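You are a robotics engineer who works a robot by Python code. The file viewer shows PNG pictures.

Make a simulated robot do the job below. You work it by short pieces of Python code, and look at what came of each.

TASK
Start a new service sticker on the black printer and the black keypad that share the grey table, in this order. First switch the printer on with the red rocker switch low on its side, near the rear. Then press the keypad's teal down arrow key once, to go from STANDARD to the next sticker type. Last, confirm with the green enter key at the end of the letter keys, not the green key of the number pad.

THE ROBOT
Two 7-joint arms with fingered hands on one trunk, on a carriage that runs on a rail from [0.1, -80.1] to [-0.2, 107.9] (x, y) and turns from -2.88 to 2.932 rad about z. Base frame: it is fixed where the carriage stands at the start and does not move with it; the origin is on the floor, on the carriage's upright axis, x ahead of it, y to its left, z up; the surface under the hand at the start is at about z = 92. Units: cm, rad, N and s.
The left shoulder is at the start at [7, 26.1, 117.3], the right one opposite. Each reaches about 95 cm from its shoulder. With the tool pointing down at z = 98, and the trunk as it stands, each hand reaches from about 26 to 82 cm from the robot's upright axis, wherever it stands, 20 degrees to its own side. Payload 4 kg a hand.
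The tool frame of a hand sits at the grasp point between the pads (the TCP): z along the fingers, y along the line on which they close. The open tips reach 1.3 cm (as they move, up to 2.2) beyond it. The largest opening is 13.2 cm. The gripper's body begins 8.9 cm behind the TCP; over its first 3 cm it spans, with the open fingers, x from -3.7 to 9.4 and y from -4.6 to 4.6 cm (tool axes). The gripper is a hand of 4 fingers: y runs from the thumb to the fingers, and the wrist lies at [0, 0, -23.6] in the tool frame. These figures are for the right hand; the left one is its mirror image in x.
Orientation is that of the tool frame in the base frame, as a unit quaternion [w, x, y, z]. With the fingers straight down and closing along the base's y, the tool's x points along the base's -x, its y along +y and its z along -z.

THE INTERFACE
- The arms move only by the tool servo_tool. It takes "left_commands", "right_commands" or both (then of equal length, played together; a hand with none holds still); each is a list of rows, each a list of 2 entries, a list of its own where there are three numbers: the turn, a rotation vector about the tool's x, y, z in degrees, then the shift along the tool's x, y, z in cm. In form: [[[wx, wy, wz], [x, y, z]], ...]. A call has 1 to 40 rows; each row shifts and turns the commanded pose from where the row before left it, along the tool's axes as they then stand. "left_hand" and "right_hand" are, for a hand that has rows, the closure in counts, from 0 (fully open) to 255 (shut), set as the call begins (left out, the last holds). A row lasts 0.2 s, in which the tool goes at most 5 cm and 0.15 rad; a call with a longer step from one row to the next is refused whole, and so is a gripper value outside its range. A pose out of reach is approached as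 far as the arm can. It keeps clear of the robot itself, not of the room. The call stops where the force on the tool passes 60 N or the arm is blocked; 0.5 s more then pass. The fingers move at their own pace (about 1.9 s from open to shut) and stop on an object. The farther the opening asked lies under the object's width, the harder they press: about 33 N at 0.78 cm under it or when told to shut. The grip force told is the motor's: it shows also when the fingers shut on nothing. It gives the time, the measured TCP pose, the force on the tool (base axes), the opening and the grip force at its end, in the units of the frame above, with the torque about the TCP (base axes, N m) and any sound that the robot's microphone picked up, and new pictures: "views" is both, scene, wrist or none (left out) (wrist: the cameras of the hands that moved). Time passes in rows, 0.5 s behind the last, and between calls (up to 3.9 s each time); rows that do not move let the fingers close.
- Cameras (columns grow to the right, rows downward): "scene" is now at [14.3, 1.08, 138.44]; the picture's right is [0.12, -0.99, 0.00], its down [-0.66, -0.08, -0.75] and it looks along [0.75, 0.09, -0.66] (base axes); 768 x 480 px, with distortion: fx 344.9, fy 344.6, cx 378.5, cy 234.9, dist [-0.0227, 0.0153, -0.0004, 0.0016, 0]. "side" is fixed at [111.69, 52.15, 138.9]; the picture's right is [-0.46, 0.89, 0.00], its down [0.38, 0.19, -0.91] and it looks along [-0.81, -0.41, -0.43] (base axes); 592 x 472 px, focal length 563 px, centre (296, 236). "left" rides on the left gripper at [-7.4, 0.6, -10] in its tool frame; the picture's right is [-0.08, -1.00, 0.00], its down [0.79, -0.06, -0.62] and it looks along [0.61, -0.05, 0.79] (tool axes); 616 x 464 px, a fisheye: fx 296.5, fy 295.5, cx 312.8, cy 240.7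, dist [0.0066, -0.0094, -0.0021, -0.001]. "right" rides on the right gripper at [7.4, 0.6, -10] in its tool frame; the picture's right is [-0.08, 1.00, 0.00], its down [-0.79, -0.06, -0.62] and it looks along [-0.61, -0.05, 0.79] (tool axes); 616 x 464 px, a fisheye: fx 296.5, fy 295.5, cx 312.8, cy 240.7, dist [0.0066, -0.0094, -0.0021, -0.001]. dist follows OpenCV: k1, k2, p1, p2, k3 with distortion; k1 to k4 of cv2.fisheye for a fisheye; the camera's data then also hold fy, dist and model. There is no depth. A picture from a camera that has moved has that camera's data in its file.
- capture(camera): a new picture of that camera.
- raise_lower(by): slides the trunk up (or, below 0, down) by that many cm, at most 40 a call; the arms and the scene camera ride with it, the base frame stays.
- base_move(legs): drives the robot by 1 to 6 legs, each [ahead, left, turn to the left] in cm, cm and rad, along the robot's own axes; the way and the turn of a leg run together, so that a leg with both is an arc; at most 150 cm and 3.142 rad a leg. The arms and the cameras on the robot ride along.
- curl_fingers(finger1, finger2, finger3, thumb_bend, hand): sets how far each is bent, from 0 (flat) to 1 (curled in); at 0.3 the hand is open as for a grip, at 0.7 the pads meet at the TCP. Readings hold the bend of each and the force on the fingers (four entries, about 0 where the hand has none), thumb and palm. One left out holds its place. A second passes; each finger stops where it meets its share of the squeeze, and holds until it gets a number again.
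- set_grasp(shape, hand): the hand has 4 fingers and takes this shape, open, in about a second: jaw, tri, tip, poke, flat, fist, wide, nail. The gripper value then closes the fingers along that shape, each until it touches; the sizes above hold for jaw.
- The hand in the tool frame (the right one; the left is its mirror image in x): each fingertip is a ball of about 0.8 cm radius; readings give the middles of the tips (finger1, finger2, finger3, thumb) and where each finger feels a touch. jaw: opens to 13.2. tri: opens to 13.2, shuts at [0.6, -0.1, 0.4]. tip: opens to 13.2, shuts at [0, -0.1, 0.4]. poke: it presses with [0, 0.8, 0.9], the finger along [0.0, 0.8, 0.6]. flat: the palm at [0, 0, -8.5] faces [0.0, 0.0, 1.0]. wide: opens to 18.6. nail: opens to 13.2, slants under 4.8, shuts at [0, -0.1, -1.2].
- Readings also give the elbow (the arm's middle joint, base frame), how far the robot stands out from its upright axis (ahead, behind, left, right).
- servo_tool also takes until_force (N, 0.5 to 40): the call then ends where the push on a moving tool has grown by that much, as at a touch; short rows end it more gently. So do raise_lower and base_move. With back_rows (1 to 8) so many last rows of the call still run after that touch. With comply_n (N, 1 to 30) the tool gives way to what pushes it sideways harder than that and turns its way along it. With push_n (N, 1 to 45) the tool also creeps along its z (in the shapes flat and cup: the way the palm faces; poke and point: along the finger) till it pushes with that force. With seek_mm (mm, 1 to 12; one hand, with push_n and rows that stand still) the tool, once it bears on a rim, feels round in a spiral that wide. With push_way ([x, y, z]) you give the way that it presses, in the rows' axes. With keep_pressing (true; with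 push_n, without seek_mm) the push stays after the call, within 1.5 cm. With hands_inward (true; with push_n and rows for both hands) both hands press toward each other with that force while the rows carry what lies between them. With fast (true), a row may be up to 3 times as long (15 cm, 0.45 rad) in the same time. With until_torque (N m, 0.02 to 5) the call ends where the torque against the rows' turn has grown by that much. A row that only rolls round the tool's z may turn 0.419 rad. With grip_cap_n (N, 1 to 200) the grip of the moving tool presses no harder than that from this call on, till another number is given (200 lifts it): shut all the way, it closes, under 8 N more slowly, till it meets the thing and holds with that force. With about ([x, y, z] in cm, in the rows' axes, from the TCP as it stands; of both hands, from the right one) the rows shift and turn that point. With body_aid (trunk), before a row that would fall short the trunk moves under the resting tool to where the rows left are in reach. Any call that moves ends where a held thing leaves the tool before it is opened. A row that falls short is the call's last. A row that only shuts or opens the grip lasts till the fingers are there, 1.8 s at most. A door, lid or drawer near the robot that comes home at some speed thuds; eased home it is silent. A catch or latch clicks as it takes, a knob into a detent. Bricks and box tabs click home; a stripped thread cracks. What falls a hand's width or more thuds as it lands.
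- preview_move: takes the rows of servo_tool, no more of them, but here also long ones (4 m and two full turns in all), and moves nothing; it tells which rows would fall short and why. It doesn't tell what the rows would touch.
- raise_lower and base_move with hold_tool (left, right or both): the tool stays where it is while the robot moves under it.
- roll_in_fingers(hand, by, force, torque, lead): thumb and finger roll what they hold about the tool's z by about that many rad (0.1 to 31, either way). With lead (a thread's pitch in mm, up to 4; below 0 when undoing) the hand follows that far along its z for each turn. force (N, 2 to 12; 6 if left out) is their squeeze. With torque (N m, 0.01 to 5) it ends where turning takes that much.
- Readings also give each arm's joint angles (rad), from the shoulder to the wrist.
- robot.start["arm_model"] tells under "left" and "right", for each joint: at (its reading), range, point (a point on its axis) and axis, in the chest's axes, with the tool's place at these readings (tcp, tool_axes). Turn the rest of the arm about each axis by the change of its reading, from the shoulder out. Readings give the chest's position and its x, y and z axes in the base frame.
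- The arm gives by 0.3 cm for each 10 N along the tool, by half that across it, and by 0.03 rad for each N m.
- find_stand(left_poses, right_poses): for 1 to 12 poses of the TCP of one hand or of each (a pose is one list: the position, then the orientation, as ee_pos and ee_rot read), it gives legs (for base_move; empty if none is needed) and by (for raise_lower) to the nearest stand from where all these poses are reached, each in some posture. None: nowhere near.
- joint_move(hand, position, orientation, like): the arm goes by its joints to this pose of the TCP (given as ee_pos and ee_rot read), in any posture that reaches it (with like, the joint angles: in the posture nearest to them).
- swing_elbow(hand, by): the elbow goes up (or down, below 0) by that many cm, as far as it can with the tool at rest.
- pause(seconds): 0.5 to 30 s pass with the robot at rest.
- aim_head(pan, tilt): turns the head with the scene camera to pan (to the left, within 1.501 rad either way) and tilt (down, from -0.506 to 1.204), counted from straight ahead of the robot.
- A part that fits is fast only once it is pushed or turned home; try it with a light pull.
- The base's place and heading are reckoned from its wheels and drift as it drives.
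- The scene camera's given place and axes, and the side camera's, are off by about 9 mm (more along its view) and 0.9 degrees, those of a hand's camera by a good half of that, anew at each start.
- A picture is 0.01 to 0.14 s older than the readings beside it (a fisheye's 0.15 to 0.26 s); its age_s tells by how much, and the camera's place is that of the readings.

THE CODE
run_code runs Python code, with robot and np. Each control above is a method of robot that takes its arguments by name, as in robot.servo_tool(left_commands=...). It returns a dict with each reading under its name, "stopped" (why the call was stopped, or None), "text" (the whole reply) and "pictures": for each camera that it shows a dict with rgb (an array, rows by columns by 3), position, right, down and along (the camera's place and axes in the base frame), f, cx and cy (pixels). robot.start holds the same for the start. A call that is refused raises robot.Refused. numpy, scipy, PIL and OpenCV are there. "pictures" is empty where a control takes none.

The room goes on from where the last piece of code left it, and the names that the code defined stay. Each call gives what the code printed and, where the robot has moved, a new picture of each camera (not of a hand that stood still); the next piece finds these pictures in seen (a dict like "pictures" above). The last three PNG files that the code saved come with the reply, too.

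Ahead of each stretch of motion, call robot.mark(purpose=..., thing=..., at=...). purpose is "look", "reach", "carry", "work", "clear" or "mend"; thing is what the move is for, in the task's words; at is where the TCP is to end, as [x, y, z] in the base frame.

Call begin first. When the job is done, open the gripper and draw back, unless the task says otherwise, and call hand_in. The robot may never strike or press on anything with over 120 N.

Request:
begin()

```text
The code runs in /workdir/runs/start0.
time_s: 0.0
left_ee_pos: [53.16, 40.83, 114.91]
left_ee_rot: [0.0, 0.0, 1.0, 0.0]
left_wrist_force: [-0.2, 1.4, -0.5]
left_torque: [-0.05, 0.03, 0.04]
left_gripper_width: 13.18
left_finger_force: 0.1
left_shape: jaw
left_bend: [0.3, 0.3, 0.3, 0.3]
left_finger forces: [0.0, 0.1, 0.0, 0.1, 0.0, 0.1]
left_fingertips: [[-2.31, 7.39, 0.45], [0.02, 7.35, 0.54], [2.27, 7.37, 0.51], [0.06, -7.59, 0.35]]
left_joint angles: [-0.461, 2.354, 0.391, 1.482, -0.866, 1.457, -1.363]
left_elbow: [21.8, 51.62, 140.52]
right_ee_pos: [59.75, -8.04, 123.23]
right_ee_rot: [0.0, 0.0, 1.0, 0.0]
right_wrist_force: [0.4, -0.8, 0.3]
right_torque: [-0.02, -0.02, -0.05]
right_gripper_width: 13.2
right_finger_force: 0.0
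right_shape: jaw
right_bend: [0.3, 0.3, 0.3, 0.3]
right_finger forces: [0.1, 0.0, 0.0, 0.0, 0.0, 0.0]
right_fingertips: [[2.26, 7.39, 0.52], [-0.04, 7.41, 0.46], [-2.35, 7.38, 0.49], [-0.02, -7.45, 0.38]]
right_joint angles: [1.972, 0.218, -1.396, 0.92, -1.396, 2.009, 2.344]
right_elbow: [40.98, -31.09, 132.29]
trunk travel left (down, up): [-65.0, 29.0]
robot x, y, heading: [0.24, 0.18, -0.001]
stands out: [69.8, 21.9, 128.9, 101.1]
chest position: [-0.08, 0.06, 117.16]
chest axes: [[1.0, 0.0, 0.0], [0.0, 1.0, 0.0], [0.0, 0.0, 1.0]]
head pan, tilt: [0.115, 0.723]
at 0 s; pictures: scene, right, left, side
```

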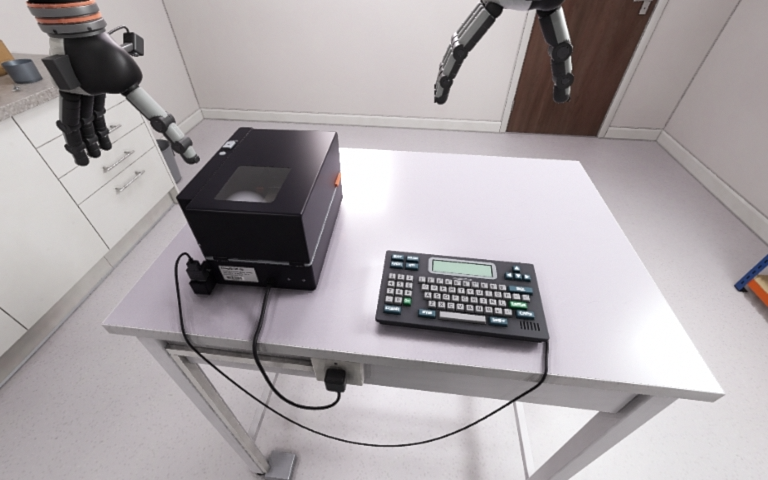

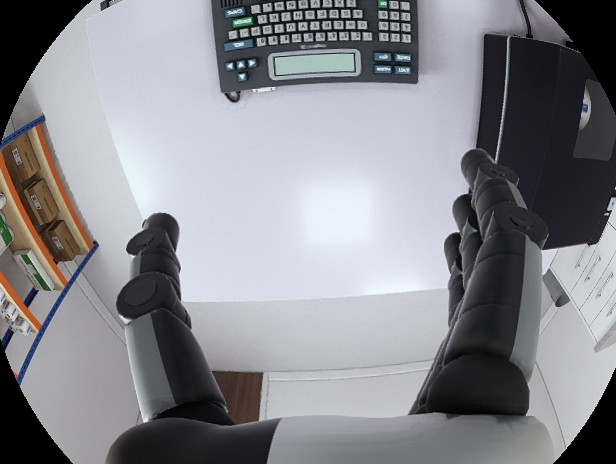

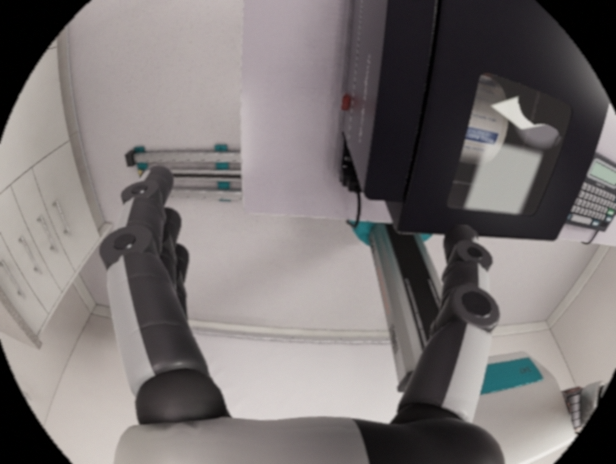

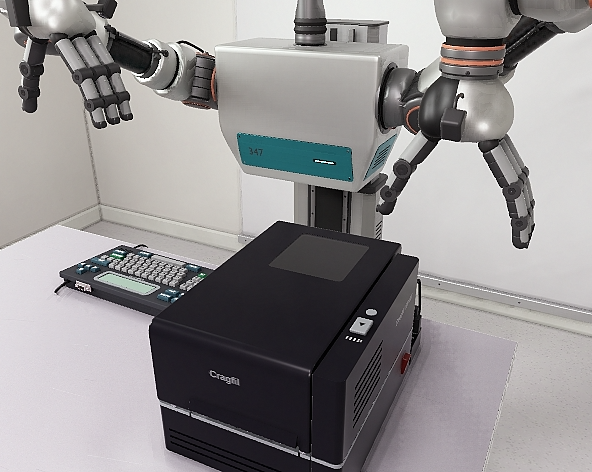

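```python
import numpy as np, cv2, json
from PIL import Image
S=robot.start
print(S.keys())
for k,p in S['pictures'].items():
    print(k,{a:(b if a!='rgb' else b.shape) for a,b in p.items()})
print(S['arm_model'])
def crop(p,box,s,name):
    im=Image.fromarray(p['rgb'] if isinstance(p,dict) else p).crop(box)
    im=im.resize((int(im.width*s),int(im.height*s)),Image.BICUBIC); im.save(name)
P0=S['pictures']
crop(P0['scene'],(365,235,565,355),6,'a.png')
crop(P0['right'],(200,0,430,110),6,'b.png')
crop(P0['side'],(340,290,440,410),8,'c.png')
```

```text
dict_keys(['stopped', 'text', 'time_s', 'left_ee_pos', 'left_ee_rot', 'left_wrist_force', 'left_torque', 'left_gripper_width', 'left_finger_force', 'left_shape', 'left_bend', 'left_finger forces', 'left_fingertips', 'left_joint angles', 'left_elbow', 'right_ee_pos', 'right_ee_rot', 'right_wrist_force', 'right_torque', 'right_gripper_width', 'right_finger_force', 'right_shape', 'right_bend', 'right_finger forces', 'right_fingertips', 'right_joint angles', 'right_elbow', 'trunk travel left (down, up)', 'robot x, y, heading', 'stands out', 'chest position', 'chest axes', 'head pan, tilt', 'pictures', 'arm_model'])
scene {'position': array([ 14.3 ,   1.08, 138.44]), 'right': array([ 0.1152, -0.9933,  0.    ]), 'down': array([-0.6564, -0.0762, -0.7506]), 'along': array([ 0.7456,  0.0865, -0.6608]), 'f': 344.9, 'cx': 378.5, 'cy': 234.9, 'fy': 344.6, 'dist': array([-0.0227,  0.0153, -0.0004,  0.0016,  0.    ]), 'model': 'radial', 'age_s': 0.108, 'rgb': (480, 768, 3)}
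right {'position': array([ 52.27,  -7.27, 133.11]), 'right': array([7.70e-02, 9.97e-01, 6.00e-04]), 'down': array([ 0.7846, -0.061 ,  0.617 ]), 'along': array([ 0.6152, -0.047 , -0.7869]), 'f': 296.5, 'cx': 312.8, 'cy': 240.7, 'fy': 295.5, 'dist': array([ 0.0066, -0.0094, -0.0021, -0.001 ]), 'model': 'fisheye', 'age_s': 0.16, 'rgb': (464, 616, 3)}
left {'position': array([ 60.43,  41.34, 124.79]), 'right': array([ 7.640e-02, -9.971e-01, -3.000e-04]), 'down': array([-0.7846, -0.0603,  0.617 ]), 'along': array([-0.6153, -0.0469, -0.7869]), 'f': 296.5, 'cx': 312.8, 'cy': 240.7, 'fy': 295.5, 'dist': array([ 0.0066, -0.0094, -0.0021, -0.001 ]), 'model': 'fisheye', 'age_s': 0.237, 'rgb': (464, 616, 3)}
side {'position': array([111.69,  52.15, 138.9 ]), 'right': array([-0.4561,  0.89  ,  0.    ]), 'down': array([ 0.3786,  0.194 , -0.905 ]), 'along': array([-0.8054, -0.4127, -0.4254]), 'f': 562.6, 'cx': 296.0, 'cy': 236.0, 'age_s': 0.088, 'rgb': (472, 592, 3)}
{'left': {'at': [-0.46112, 2.35427, 0.39078, 1.48248, -0.86516, 1.457, -1.3624], 'range': [[-1.15192, 2.96706], [-0.40143, 2.56563], [-2.56563, 2.56563], [0.03491, 2.51327], [-2.86234, 2.86234], [-2.00713, 2.00713], [-3.00197, 3.00197]], 'point': [[7.0, 18.79, 0.0], [7.0, 26.1, 0.0], [10.51, 34.02, 7.07], [21.67, 51.65, 23.02], [32.67, 51.77, 23.84], [53.17, 40.82, 21.3], [53.17, 40.82, 15.8]], 'axis': [[0.0, -1.0, 0.0], [0.8956, 0.0, -0.4449], [-0.314, -0.7084, -0.6321], [0.0498, 0.6526, -0.7561], [-0.9721, 0.2054, 0.1133], [0.2068, 0.9784, 0.0004], [-0.0003, -0.0003, 1.0]], 'slides': [False, False, False, False, False, False, False], 'tcp': [53.18, 40.82, -2.34], 'tool_axes': [[-1.0, -0.0001, -0.0003], [-0.0001, 1.0, 0.0003], [0.0003, 0.0003, -1.0]]}, 'right': {'at': [1.97292, 0.21904, -1.39644, 0.91944, -1.39679, 2.00975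, 2.34485], 'range': [[-1.15192, 2.96706], [-0.40143, 2.56563], [-2.56563, 2.56563], [0.03491, 2.51327], [-2.86234, 2.86234], [-2.00713, 2.00713], [-3.00197, 3.00197]], 'point': [[7.0, -18.8, 0.0], [7.0, -26.11, 0.0], [17.04, -28.53, 4.27], [40.87, -31.19, 15.0], [49.71, -26.86, 19.98], [59.72, -8.02, 29.54], [59.72, -8.01, 24.04]], 'axis': [[0.0, -1.0, 0.0], [0.3914, 0.0, -0.9202], [0.8982, -0.2172, 0.3821], [-0.4202, -0.1693, 0.8915], [0.6471, 0.6328, 0.4252], [-0.6993, 0.7148, 0.0004], [-0.0001, 0.0005, -1.0]], 'slides': [False, False, False, False, False, False, False], 'tcp': [59.72, -8.01, 5.9], 'tool_axes': [[-1.0, -0.0004, 0.0001], [-0.0004, 1.0, 0.0005], [-0.0001, 0.0005, -1.0]]}}
at 0 s; pictures: a.png, b.png, c.png
```

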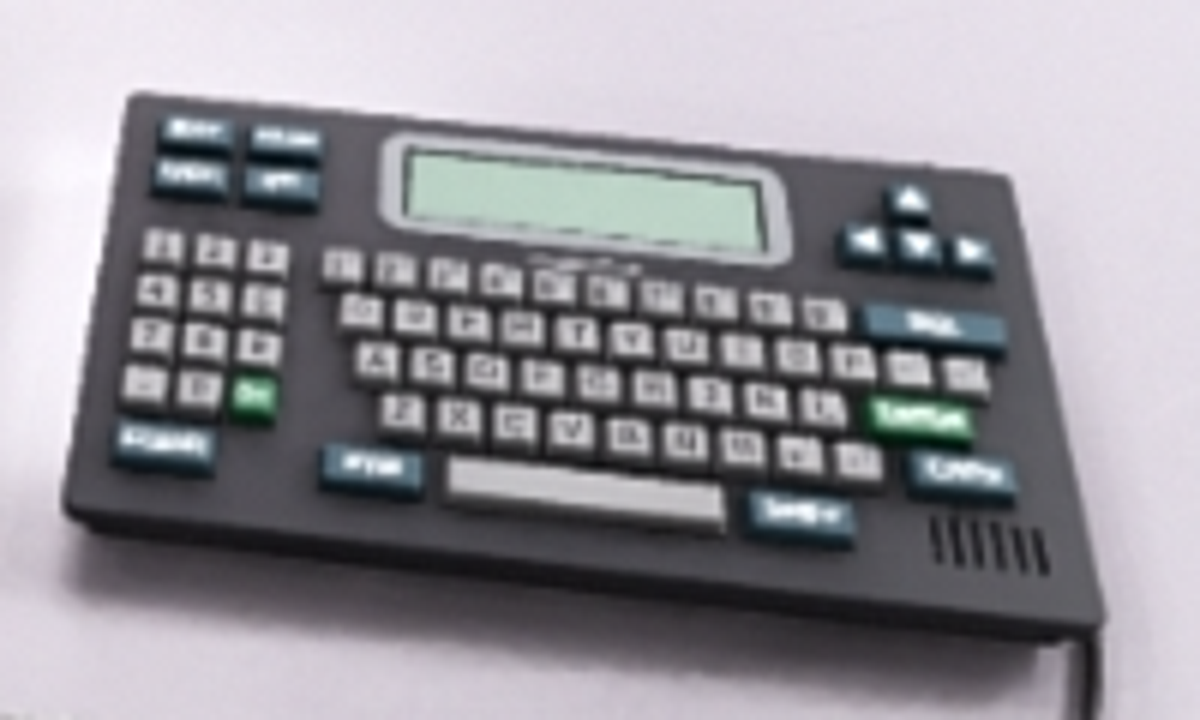

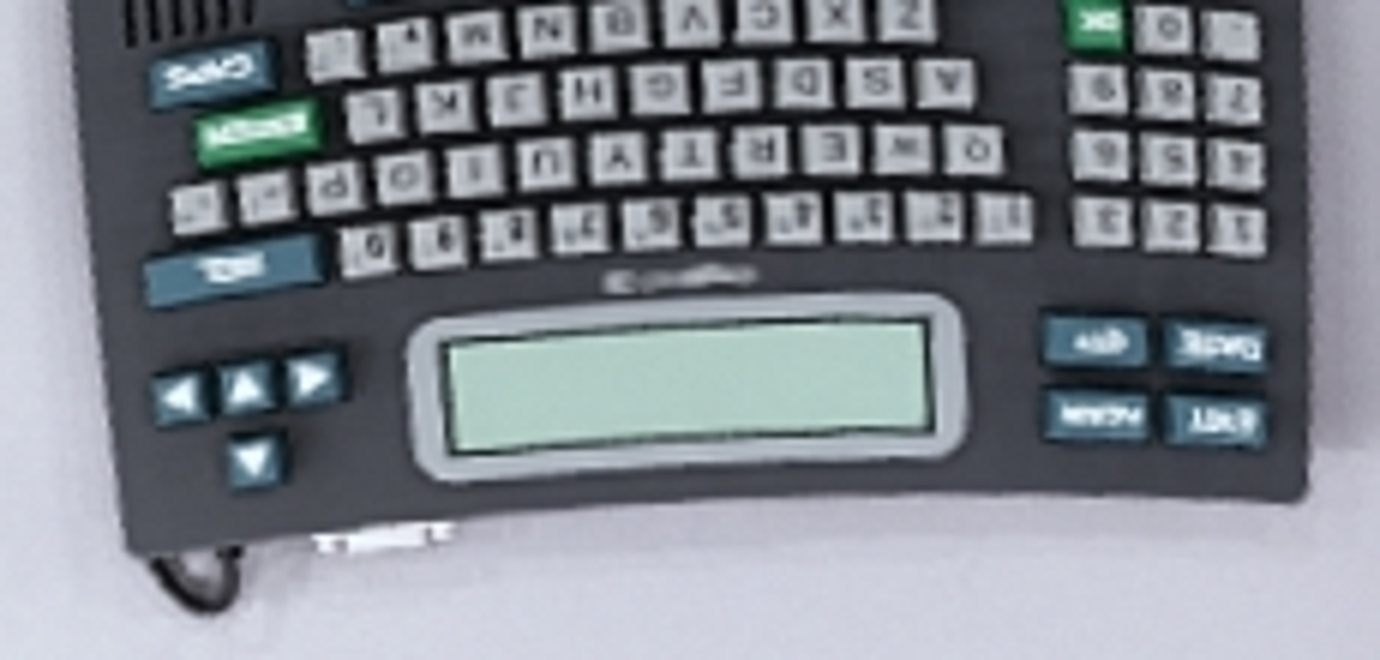

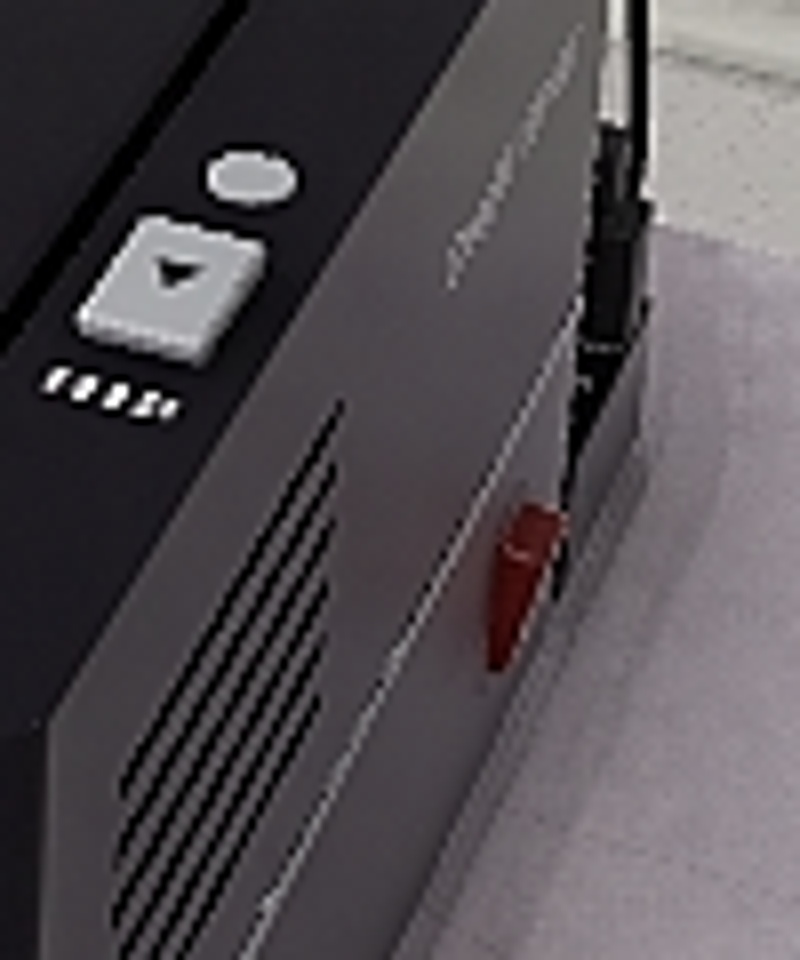

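```python
from scipy.spatial.transform import Rotation as Rot
def ray(p,u,v):
    K=np.array([[p['f'],0,p['cx']],[0,p.get('fy',p['f']),p['cy']],[0,0,1.]])
    pt=np.array([[[u,v]]],float)
    m=p.get('model')
    if m=='fisheye': x,y=cv2.fisheye.undistortPoints(pt,K,np.array(p['dist'],float))[0,0]
    elif m=='radial': x,y=cv2.undistortPoints(pt,K,np.array(p['dist'],float))[0,0]
    else: x,y=(u-p['cx'])/p['f'],(v-p['cy'])/p['f']
    d=x*np.array(p['right'])+y*np.array(p['down'])+np.array(p['along'])
    return np.array(p['position'],float),d/np.linalg.norm(d)
def proj(p,X):
    X=np.atleast_2d(np.array(X,float))-np.array(p['position'])
    c=np.stack([X@p['right'],X@p['down'],X@p['along']],1)
    K=np.array([[p['f'],0,p['cx']],[0,p.get('fy',p['f']),p['cy']],[0,0,1.]])
    m=p.get('model')
    if m=='fisheye':
        r=np.hypot(c[:,0],c[:,1]); th=np.arctan2(r,c[:,2]); k=p['dist']
        td=th*(1+k[0]*th**2+k[1]*th**4+k[2]*th**6+k[3]*th**8)
        return np.stack([K[0,0]*td*c[:,0]/r+K[0,2],K[1,1]*td*c[:,1]/r+K[1,2]],1)
    d=np.array(p['dist'],float) if m=='radial' else np.zeros(5)
    return cv2.projectPoints(c,np.zeros(3),np.zeros(3),K,d)[0][:,0]
def tri(*obs):
    A=np.zeros((3,3));b=np.zeros(3);rs=[ray(*o) for o in obs]
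    for o,d in rs:
        M=np.eye(3)-np.outer(d,d);A+=M;b+=M@o
    X=np.linalg.solve(A,b)
    return X.round(2),[round(float(np.linalg.norm(np.cross(X-o,d))),2) for o,d in rs]
def onz(p,u,v,z):
    o,d=ray(p,u,v); return (o+d*(z-o[2])/d[2]).round(2)
def cp(box,s,x,y): return (box[0]+(x+.5)/s-.5, box[1]+(y+.5)/s-.5)
sc,rt,lf,sd=P0['scene'],P0['right'],P0['left'],P0['side']
A=lambda x,y:(sc,)+cp((365,235),6,x,y)
B=lambda x,y:(rt,)+cp((200,0),6,x,y)
for n,a,b in [('down',(918,243),(246,387)),('up',(908,198),(254,460)),('enter',(920,415),(258,128)),('ok',(253,393),(1095,20)),('exit',(197,130),(1218,422)),('1',(163,243),(1238,230)),('caps',(965,472),(212,72))]:
    print(n,tri(A(*a),B(*b)))
print('sw',tri((sd,405.5,356),(lf,346,102)))
for u,v in [(102,324),(724,394),(579,161)]: print(onz(sc,u,v,92))
for u,v in [(517,342),(58,225)]: print(onz(sd,u,v,92))
print(onz(lf,244,214,92),onz(lf,242,10,92))
crop(lf,(310,50,410,230),6,'a.png')
crop(sc,(160,110,360,310),5,'b.png')
crop(sd,(50,230,230,330),7,'c.png')
```

```text
down (array([ 53.56, -16.19,  97.36]), [0.47, 0.47])
up (array([ 55.07, -16.19,  97.49]), [0.45, 0.45])
enter (array([ 48.22, -15.41,  96.8 ]), [0.48, 0.48])
ok (array([47.2 ,  0.79, 96.66]), [0.2, 0.2])
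exit (array([55.53,  2.82, 97.53]), [0.17, 0.17])
1 (array([51.54,  3.4 , 97.14]), [0.15, 0.15])
caps (array([ 46.8 , -16.27,  96.51]), [0.51, 0.51])
sw (array([54.93, 38.02, 95.73]), [0.3, 0.3])
[40.31 48.37 92.  ]
[ 39.95 -42.39  92.  ]
[103.05 -43.25  92.  ]
[39.82 50.06 92.  ]
[ 40.39 -39.07  92.  ]
[38.63 48.91 92.  ] [64.14 48.87 92.  ]
at 0 s; pictures: a.png, b.png, c.png
```

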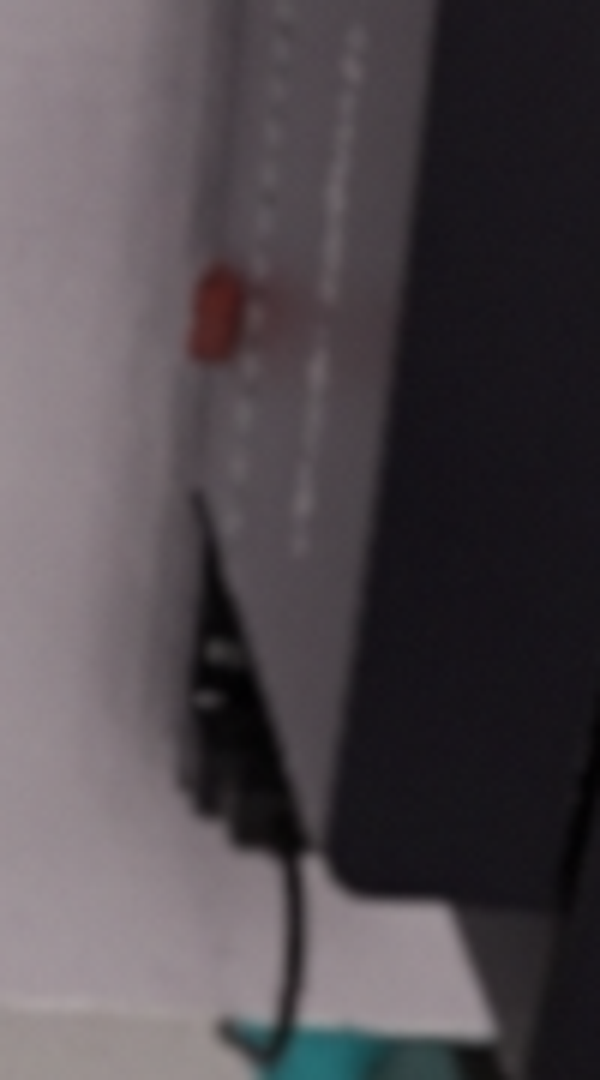

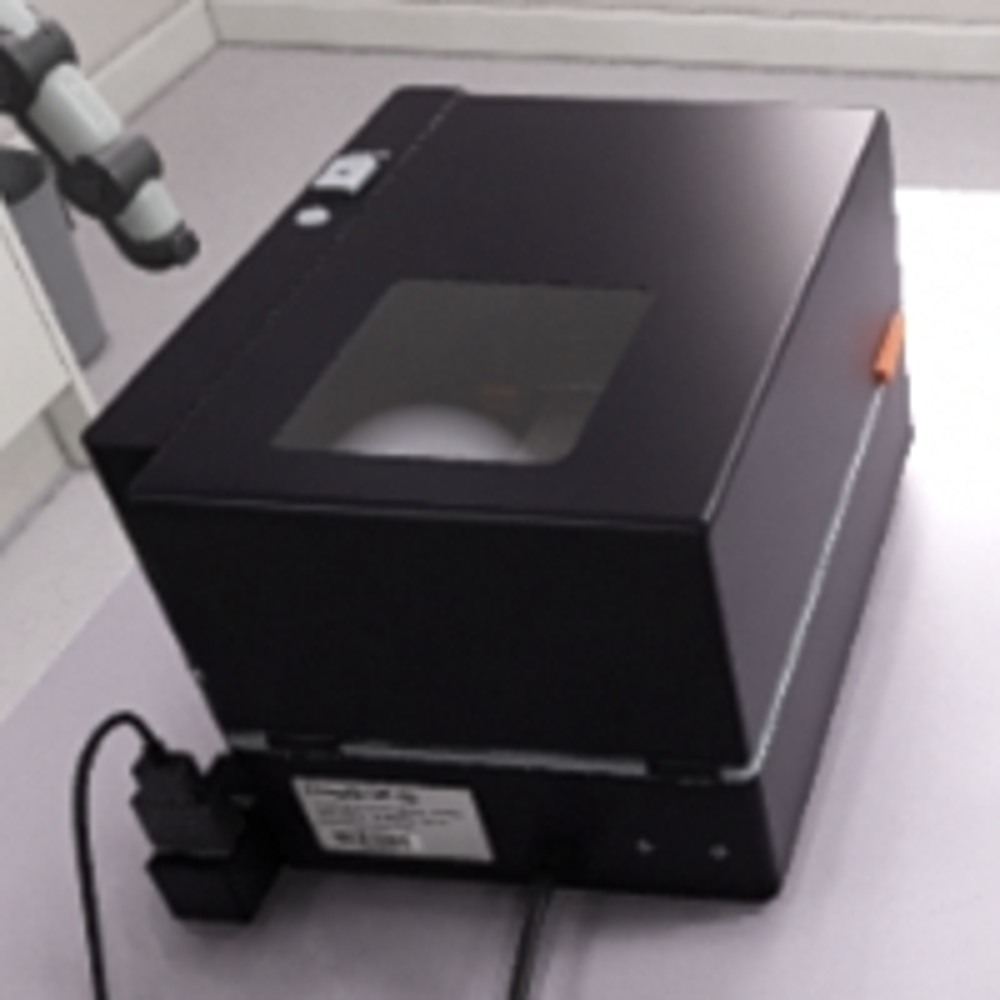

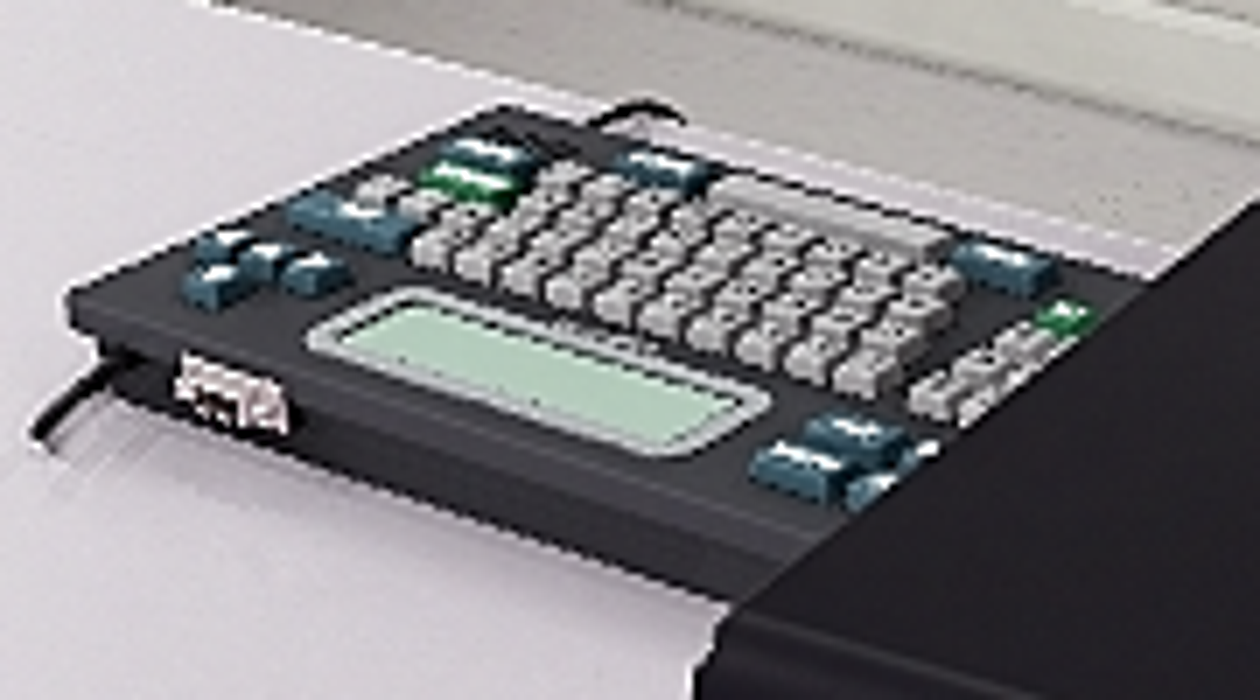

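```python
robot.mark(purpose="reach",thing="red rocker switch",at=[55,41,96.5])
r=robot.set_grasp(shape="poke",hand="left")
print(r['text'])
```

```text
time_s: 1.6
left_ee_pos: [53.16, 40.83, 114.92]
left_ee_rot: [0.0, 0.0, 1.0, 0.0]
left_wrist_force: [0.2, -0.7, 0.3]
left_torque: [0.01, 0.0, 0.02]
left_gripper_width: 0.01
left_finger_force: 0.0
left_shape: poke
left_bend: [0.81, 0.79, 0.81, 0.88]
left_finger forces: [0.0, 0.0, 0.1, 0.0, 0.0, 0.1]
left_fingertips: [[-2.31, 1.02, -3.18], [-0.05, 1.11, -2.87], [2.37, 1.02, -3.2], [-0.04, 0.3, 0.33]]
left_joint angles: [-0.461, 2.354, 0.391, 1.482, -0.866, 1.457, -1.363]
left_elbow: [21.8, 51.62, 140.52]
right_ee_pos: [59.75, -8.04, 123.23]
right_ee_rot: [0.0, 0.0, 1.0, 0.0]
right_wrist_force: [-0.9, -0.1, 0.0]
right_torque: [-0.02, 0.02, -0.02]
right_gripper_width: 13.2
right_finger_force: 0.1
right_shape: jaw
right_bend: [0.3, 0.3, 0.3, 0.3]
right_finger forces: [0.0, 0.0, 0.0, 0.0, 0.1, 0.0]
right_fingertips: [[2.26, 7.39, 0.52], [-0.04, 7.41, 0.46], [-2.35, 7.38, 0.49], [-0.02, -7.45, 0.38]]
right_joint angles: [1.972, 0.218, -1.396, 0.92, -1.396, 2.009, 2.344]
right_elbow: [40.98, -31.09, 132.29]
trunk travel left (down, up): [-65.0, 29.0]
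robot x, y, heading: [0.24, 0.18, -0.001]
stands out: [69.8, 21.8, 128.9, 101.1]
chest position: [-0.08, 0.06, 117.16]
chest axes: [[1.0, 0.0, 0.0], [0.0, 1.0, 0.0], [0.0, 0.0, 1.0]]
head pan, tilt: [0.115, 0.723]
at 2 s; pictures: scene, left, side
```

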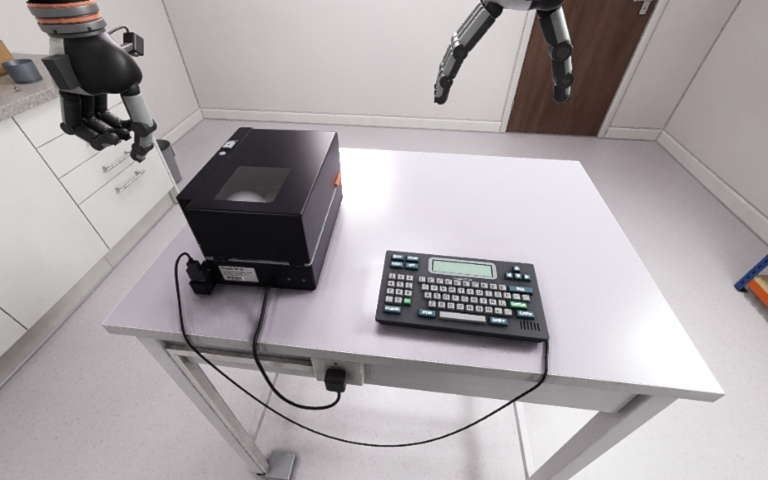

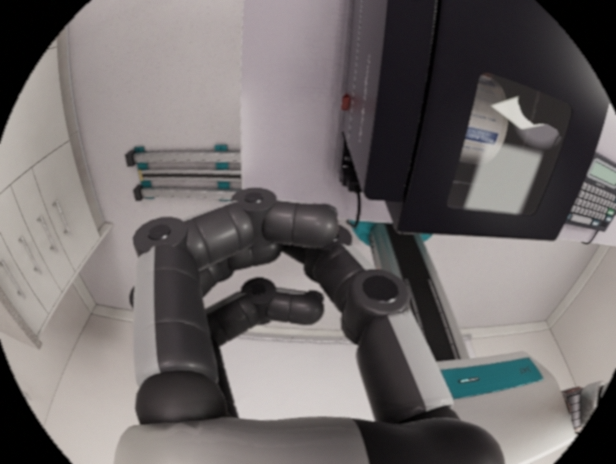

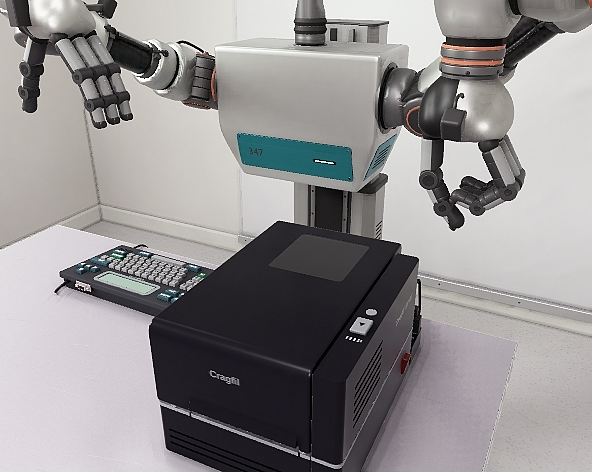

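```python
P1=dict(seen)
crop(P1['side'],(400,100,550,250),6,'a.png')
crop(P1['scene'],(30,20,190,180),6,'b.png')
crop(P1['left'],(120,170,440,400),4,'c.png')
def Rq(q): return Rot.from_quat([q[1],q[2],q[3],q[0]]).as_matrix()
def tips(r,h):
    return np.array(r[h+'_ee_pos'])+np.array(r[h+'_fingertips'])@Rq(r[h+'_ee_rot']).T
for c in ['side','scene','left']: print(c,proj(P1[c],tips(r,'left')).round(1))
for c in ['side','scene','right']: print(c,proj(P0[c],tips(r,'right')).round(1))
```

```text
side [[454.8 193. ]
 [460.1 189.2]
 [464.5 179.4]
 [449.1 215.3]]
scene [[122.9 128.5]
 [112.2 137.7]
 [ 98.5 143.7]
 [129.  159.3]]
left [[281.2 231.2]
 [278.8 279.3]
 [280.8 328.3]
 [304.7 226.3]]
side [[122.8 110.7]
 [109.9 113.9]
 [ 96.1 118. ]
 [ 27.6 101.9]]
scene [[432.8 102. ]
 [432.7  95. ]
 [432.8  89.1]
 [552.8  99.5]]
right [[477.5 176.8]
 [468.1 221.7]
 [456.9 258.5]
 [156.1 241.8]]
at 2 s; pictures: a.png, b.png, c.png
```

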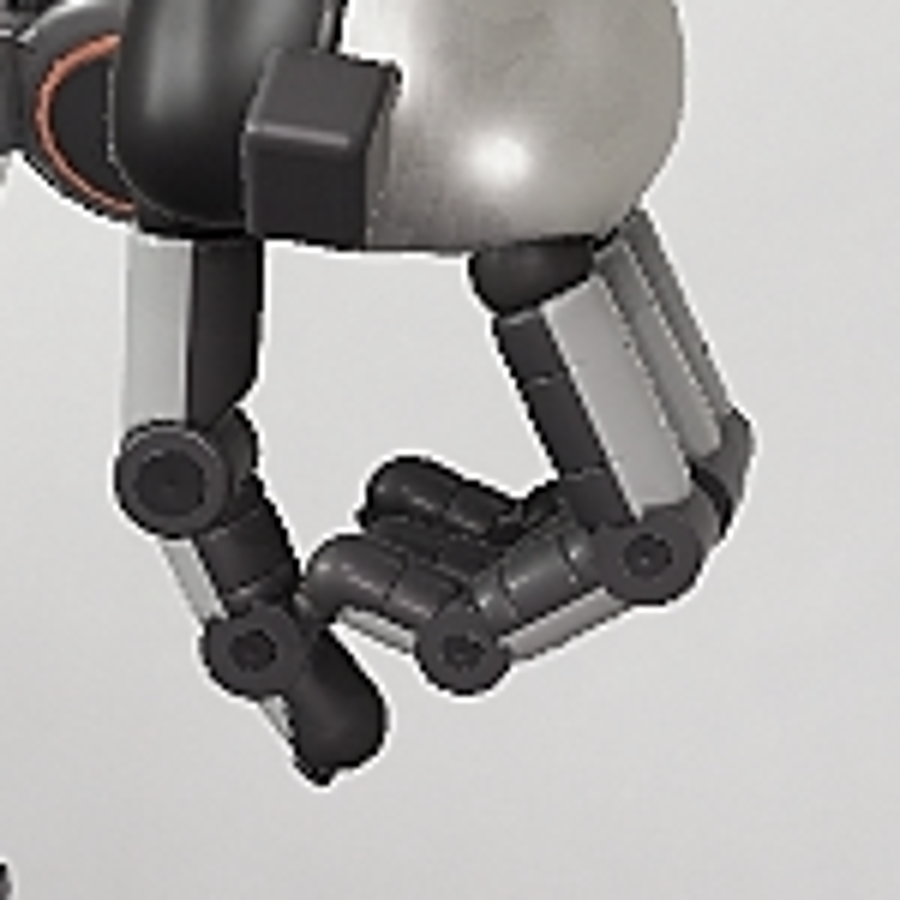

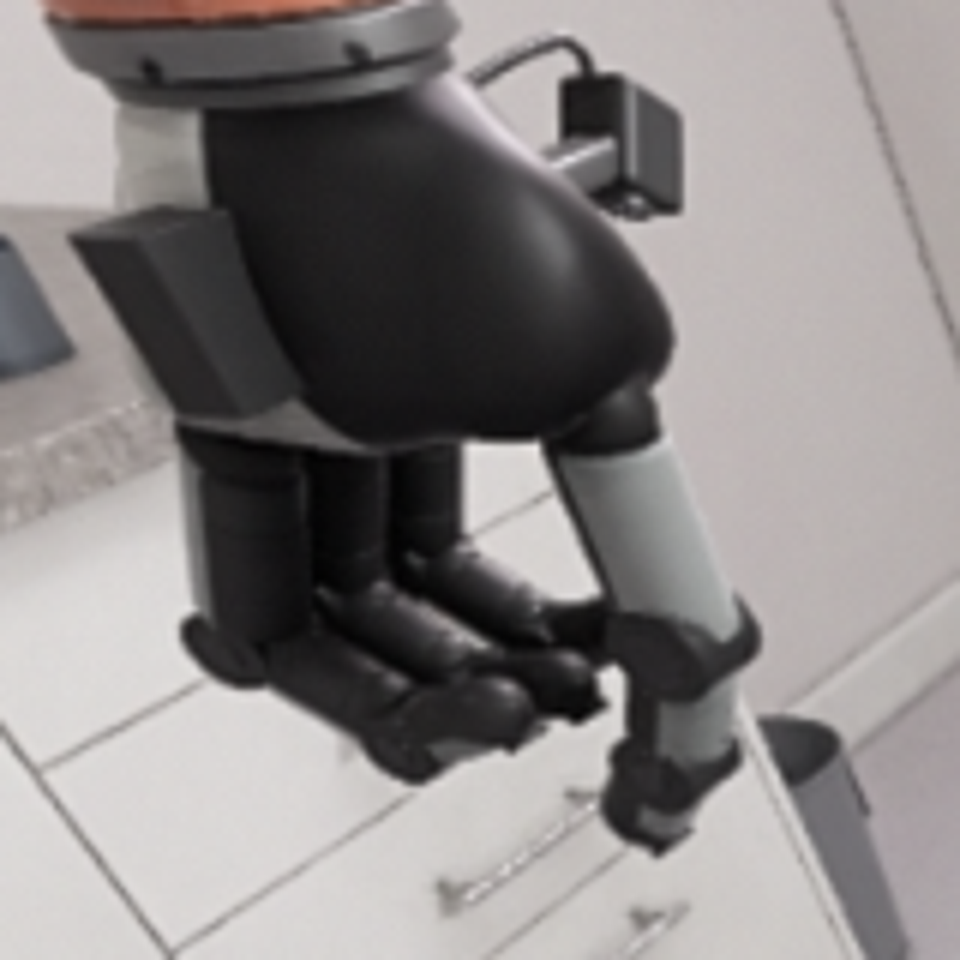

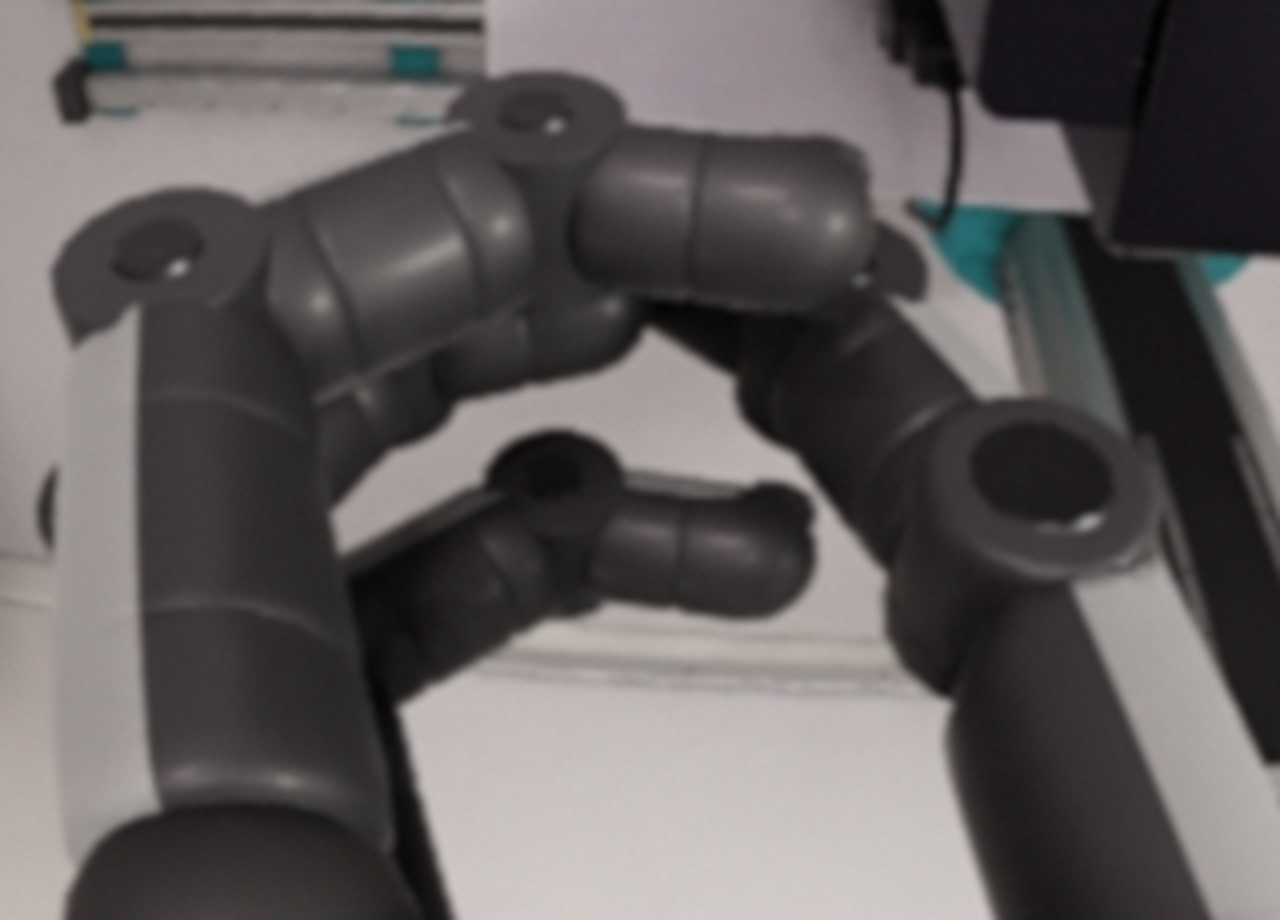

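```python
from scipy.spatial.transform import Slerp
def pose(r,h): return np.array(r[h+'_ee_pos'],float),Rq(r[h+'_ee_rot'])
def rows_from(p0,R0,poses):
    rows=[]
    for p,R in poses:
        rows.append([np.degrees(Rot.from_matrix(R0.T@R).as_rotvec()).tolist(),(R0.T@(p-p0)).tolist()])
        p0,R0=p,R
    return rows
def path(p0,R0,p1,R1,n,ctrl=None,ease=True):
    sl=Slerp([0,1],Rot.from_matrix([R0,R1])); out=[]
    for i in range(1,n+1):
        s=i/n
        if ease: s=0.5*s+0.5*(3*s*s-2*s**3)
        p=(1-s)*p0+s*p1 if ctrl is None else (1-s)**2*p0+2*s*(1-s)*np.array(ctrl)+s*s*p1
        out.append((p,sl(min(s,1)).as_matrix()))
    return out
t=np.radians(63)
RL=np.stack([[0,np.cos(t),-np.sin(t)],[1,0,0],[0,-np.sin(t),-np.cos(t)]],1)
print(np.linalg.det(RL))
p0,R0=pose(r,'left')
p1=np.array([54.7,45.0,99.3])
pl=path(p0,R0,p1,RL,18,ctrl=[54,50,110])
rowsL=rows_from(p0,R0,pl)
print(max(np.linalg.norm(a) for a,b in rowsL),max(np.linalg.norm(b) for a,b in rowsL))
ext=rows_from(p0,R0,pl+[(np.array([54.7,38.5,95.5]),RL)])
print(robot.preview_move(left_commands=ext)['text'])
# printer outline
b=lambda x,y:(sc,)+cp((160,110),5,x,y)
print('led',tri(b(312,216),(sd,)+cp((340,290),8,252,177)))
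print('win',tri(b(398,281),(sd,343,286),(lf,481,73)),tri(b(270,447),(sd,369,246),(lf,447,207)),tri(b(658,291),(sd,268,263),(lf,572,103)))
print('corner',tri(b(85,437),(sd,419,259),(lf,366,198)),tri(b(398,88),(sd,345,380)))
```

```text
0.9999999999999999
7.3320697514361255 1.1716032343476113
left hand would fall short: row 14, 15, 16, 17, 18, 19 (row 14: joint 1, 7 at its end (1 is at the shoulder); short by 1.1 cm and 0.105 rad; another posture of the arm reaches the last pose; with body_aid the robot looks for a place from which the rows are in reach)
left fingertips at the last pose, as now bent (base frame): [[55.7, 40.3, 99.0], [55.8, 41.1, 96.8], [55.7, 42.4, 94.9], [55.0, 38.2, 95.3]]
led (array([ 67.1 ,  36.7 , 108.56]), [0.79, 0.79])
win (array([ 61.61,  31.41, 108.2 ]), [1.51, 1.05, 0.99]) (array([ 52.26,  31.23, 108.61]), [1.21, 0.64, 0.85]) (array([ 61.82,  22.28, 108.36]), [1.41, 0.61, 0.86])
corner (array([ 52.44,  37.32, 108.5 ]), [1.18, 0.92, 0.9]) (array([ 77.72,  38.2 , 108.59]), [0.94, 0.94])
at 2 s; pictures: scene, side
```

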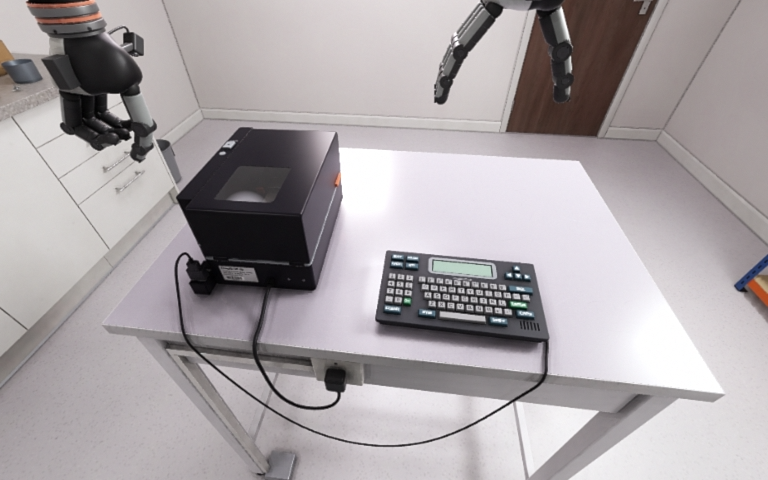

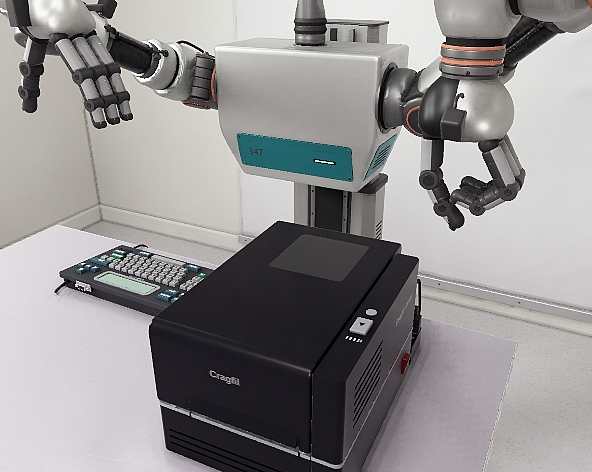

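```python
sph=[((0,-1.3,-0.9),1.0),((0,-3.1,-3.9),1.2)]
for x in(-2.3,0,2.3):
    dz=0.3 if x==0 else 0
    sph+=[((x,1.0,-3.2+dz),.9),((x,2.9,-2.1+dz),1.15),((x,5.8,-3.4+dz),1.25)]
for x in(-3,3):
    for y in(-3.6,3.6): sph+=[((x,y,-9.9),1.2)]
sph+=[((-7.4,.6,-10),2.6),((0,0,-23.6),5.5)]
C=np.array([s[0] for s in sph],float);RR=np.array([s[1] for s in sph])
TIP=np.array([0,.3,.35])
def mk(t,a,rho):
    t,a,rho=np.radians([t,a,rho])
    return Rot.from_euler('z',a).as_matrix()@Rot.from_euler('x',-t).as_matrix()@np.diag([-1.,1,-1])@Rot.from_euler('z',rho).as_matrix()
print(mk(63,0,90).round(2),RL.round(2))
res=[]
for t in (45,50,55,60,65,70):
  for a in (-10,0,10,20,30):
    for rho in (-180,-150,-120,-90,-60,-30,0,30,45,60,75):
        R=mk(t,a,rho); W=(C-TIP)@R.T
        wall=(W[:,1]-RR+0.8); tab=(W[:,2]-RR+3.3)
        res.append((min(wall[1:].min(),tab.min()*.8,wall[0]*2),t,a,rho,wall[0],wall[1:].min(),tab.min()))
res.sort(reverse=True)
for x in res[:25]: print(np.round(x,2))
```

```text
[[-0.    1.    0.  ]
 [ 0.45  0.   -0.89]
 [-0.89 -0.   -0.45]] [[ 0.    1.    0.  ]
 [ 0.45  0.   -0.89]
 [-0.89  0.   -0.45]]
[ 0.77 55.    0.   75.    0.59  0.77  1.18]
[   0.63   70.     10.   -150.      1.56    0.66    0.79]
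[   0.63   70.      0.   -150.      1.45    0.79    0.79]
[   0.63   70.    -10.   -150.      1.28    0.65    0.79]
[ 0.61 60.   10.   75.    0.39  1.52  0.77]
[ 0.61 60.    0.   75.    0.68  1.    0.77]
[ 0.61 55.   10.   75.    0.31  1.29  1.18]
[ 0.53 50.    0.   75.    0.49  0.53  1.51]
[  0.49  50.   -10.   -90.     0.47   0.49   1.68]
[ 0.49 50.    0.   60.    0.24  1.08  0.83]
[  0.49  50.     0.   -60.     0.24   1.08   0.83]
[  0.47  50.    10.   -60.     0.48   0.47   0.83]
[  0.47  50.   -10.    60.     0.48   0.47   0.83]
[  0.46  55.   -10.   -90.     0.53   0.78   0.57]
[  0.44  60.   -10.    75.     0.93   0.44   0.77]
[   0.43   65.      0.   -150.      1.52    0.43    1.23]
[ 0.42 50.   10.   75.    0.21  1.06  1.51]
[   0.35   65.      0.   -180.      1.61    0.35    0.81]
[  0.34  55.     0.   -90.     0.82   0.34   0.57]
[   0.31   60.    -10.   -120.      1.02    0.31    0.45]
[   0.3    65.    -10.   -150.      1.35    0.3     1.23]
[ 0.29 45.    0.   75.    0.39  0.29  1.84]
[   0.29   70.     10.   -180.      1.5     0.64    0.36]
[   0.29   70.      0.   -180.      1.52    0.78    0.36]
[   0.29   70.    -10.   -180.      1.5     0.64    0.36]
at 2 s; pictures: none, as the robot has not moved
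```

```python
def tryL(t,a,rho,verbose=False):
    R=mk(t,a,rho); W=(C-TIP)@R.T
    wall=(W[:,1]-RR+0.8); tab=(W[:,2]-RR+3.3)
    pl=path(p0,R0,np.array([54.7,45,99.3]),R,18,ctrl=[54,50,110])
    ext=rows_from(p0,R0,pl+[(np.array([54.7,41.5,96.5]),R),(np.array([54.7,38.0,95.3]),R)])
    tx=robot.preview_move(left_commands=ext)
    print((t,a,rho),np.round([wall[0],wall[1:].min(),tab.min()],2),tx['text'].split('\n')[0][:170])
    return tx
for c in [(55,0,75),(55,10,75),(55,0,65),(52,0,60),(55,-10,70),(52,0,-60),(52,-10,-90),(52,5,-75),(70,0,-150),(55,15,80)]:
    tx=tryL(*c)
print(tx.keys())
```

```text
(55, 0, 75) [0.59 0.77 1.18] left hand would fall short: row 16, 17, 18 (row 16: joint 1, 7 at its end (1 is at the shoulder); short by 1.0 cm and 0.07 rad; another posture of the arm reaches the las
(55, 10, 75) [0.31 1.29 1.18] left hand would fall short: row 17, 18 (row 17: joint 1, 7 at its end (1 is at the shoulder); short by 0.5 cm and 0.035 rad; another posture of the arm reaches the last p
(55, 0, 65) [0.44 1.09 0.59] left hand would fall short: row 17, 18 (row 17: joint 1, 7 at its end (1 is at the shoulder); short by 0.5 cm and 0.035 rad; another posture of the arm reaches the last p
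(52, 0, 60) [0.29 1.15 0.62] every row is in reach
(55, -10, 70) [0.76 0.35 0.89] left hand would fall short: row 15, 16, 17, 18 (row 15: joint 1, 7 at its end (1 is at the shoulder); short by 0.6 cm and 0.052 rad; another posture of the arm reaches th
(52, 0, -60) [0.29 1.15 0.62] every row is in reach
(52, -10, -90) [0.49 0.61 1.24] every row is in reach
(52, 5, -75) [0.66 0.35 1.38] every row is in reach
(70, 0, -150) [1.45 0.79 0.79] every row is in reach
(55, 15, 80) [0.23 1.35 1.33] left hand would fall short: row 17, 18 (row 17: joint 1, 7 at its end (1 is at the shoulder); short by 0.5 cm and 0.035 rad; another posture of the arm reaches the last p
dict_keys(['stopped', 'text', 'left hand would fall short', 'left fingertips at the last pose, as now bent (base frame)', 'pictures'])
at 2 s; pictures: scene, side
```

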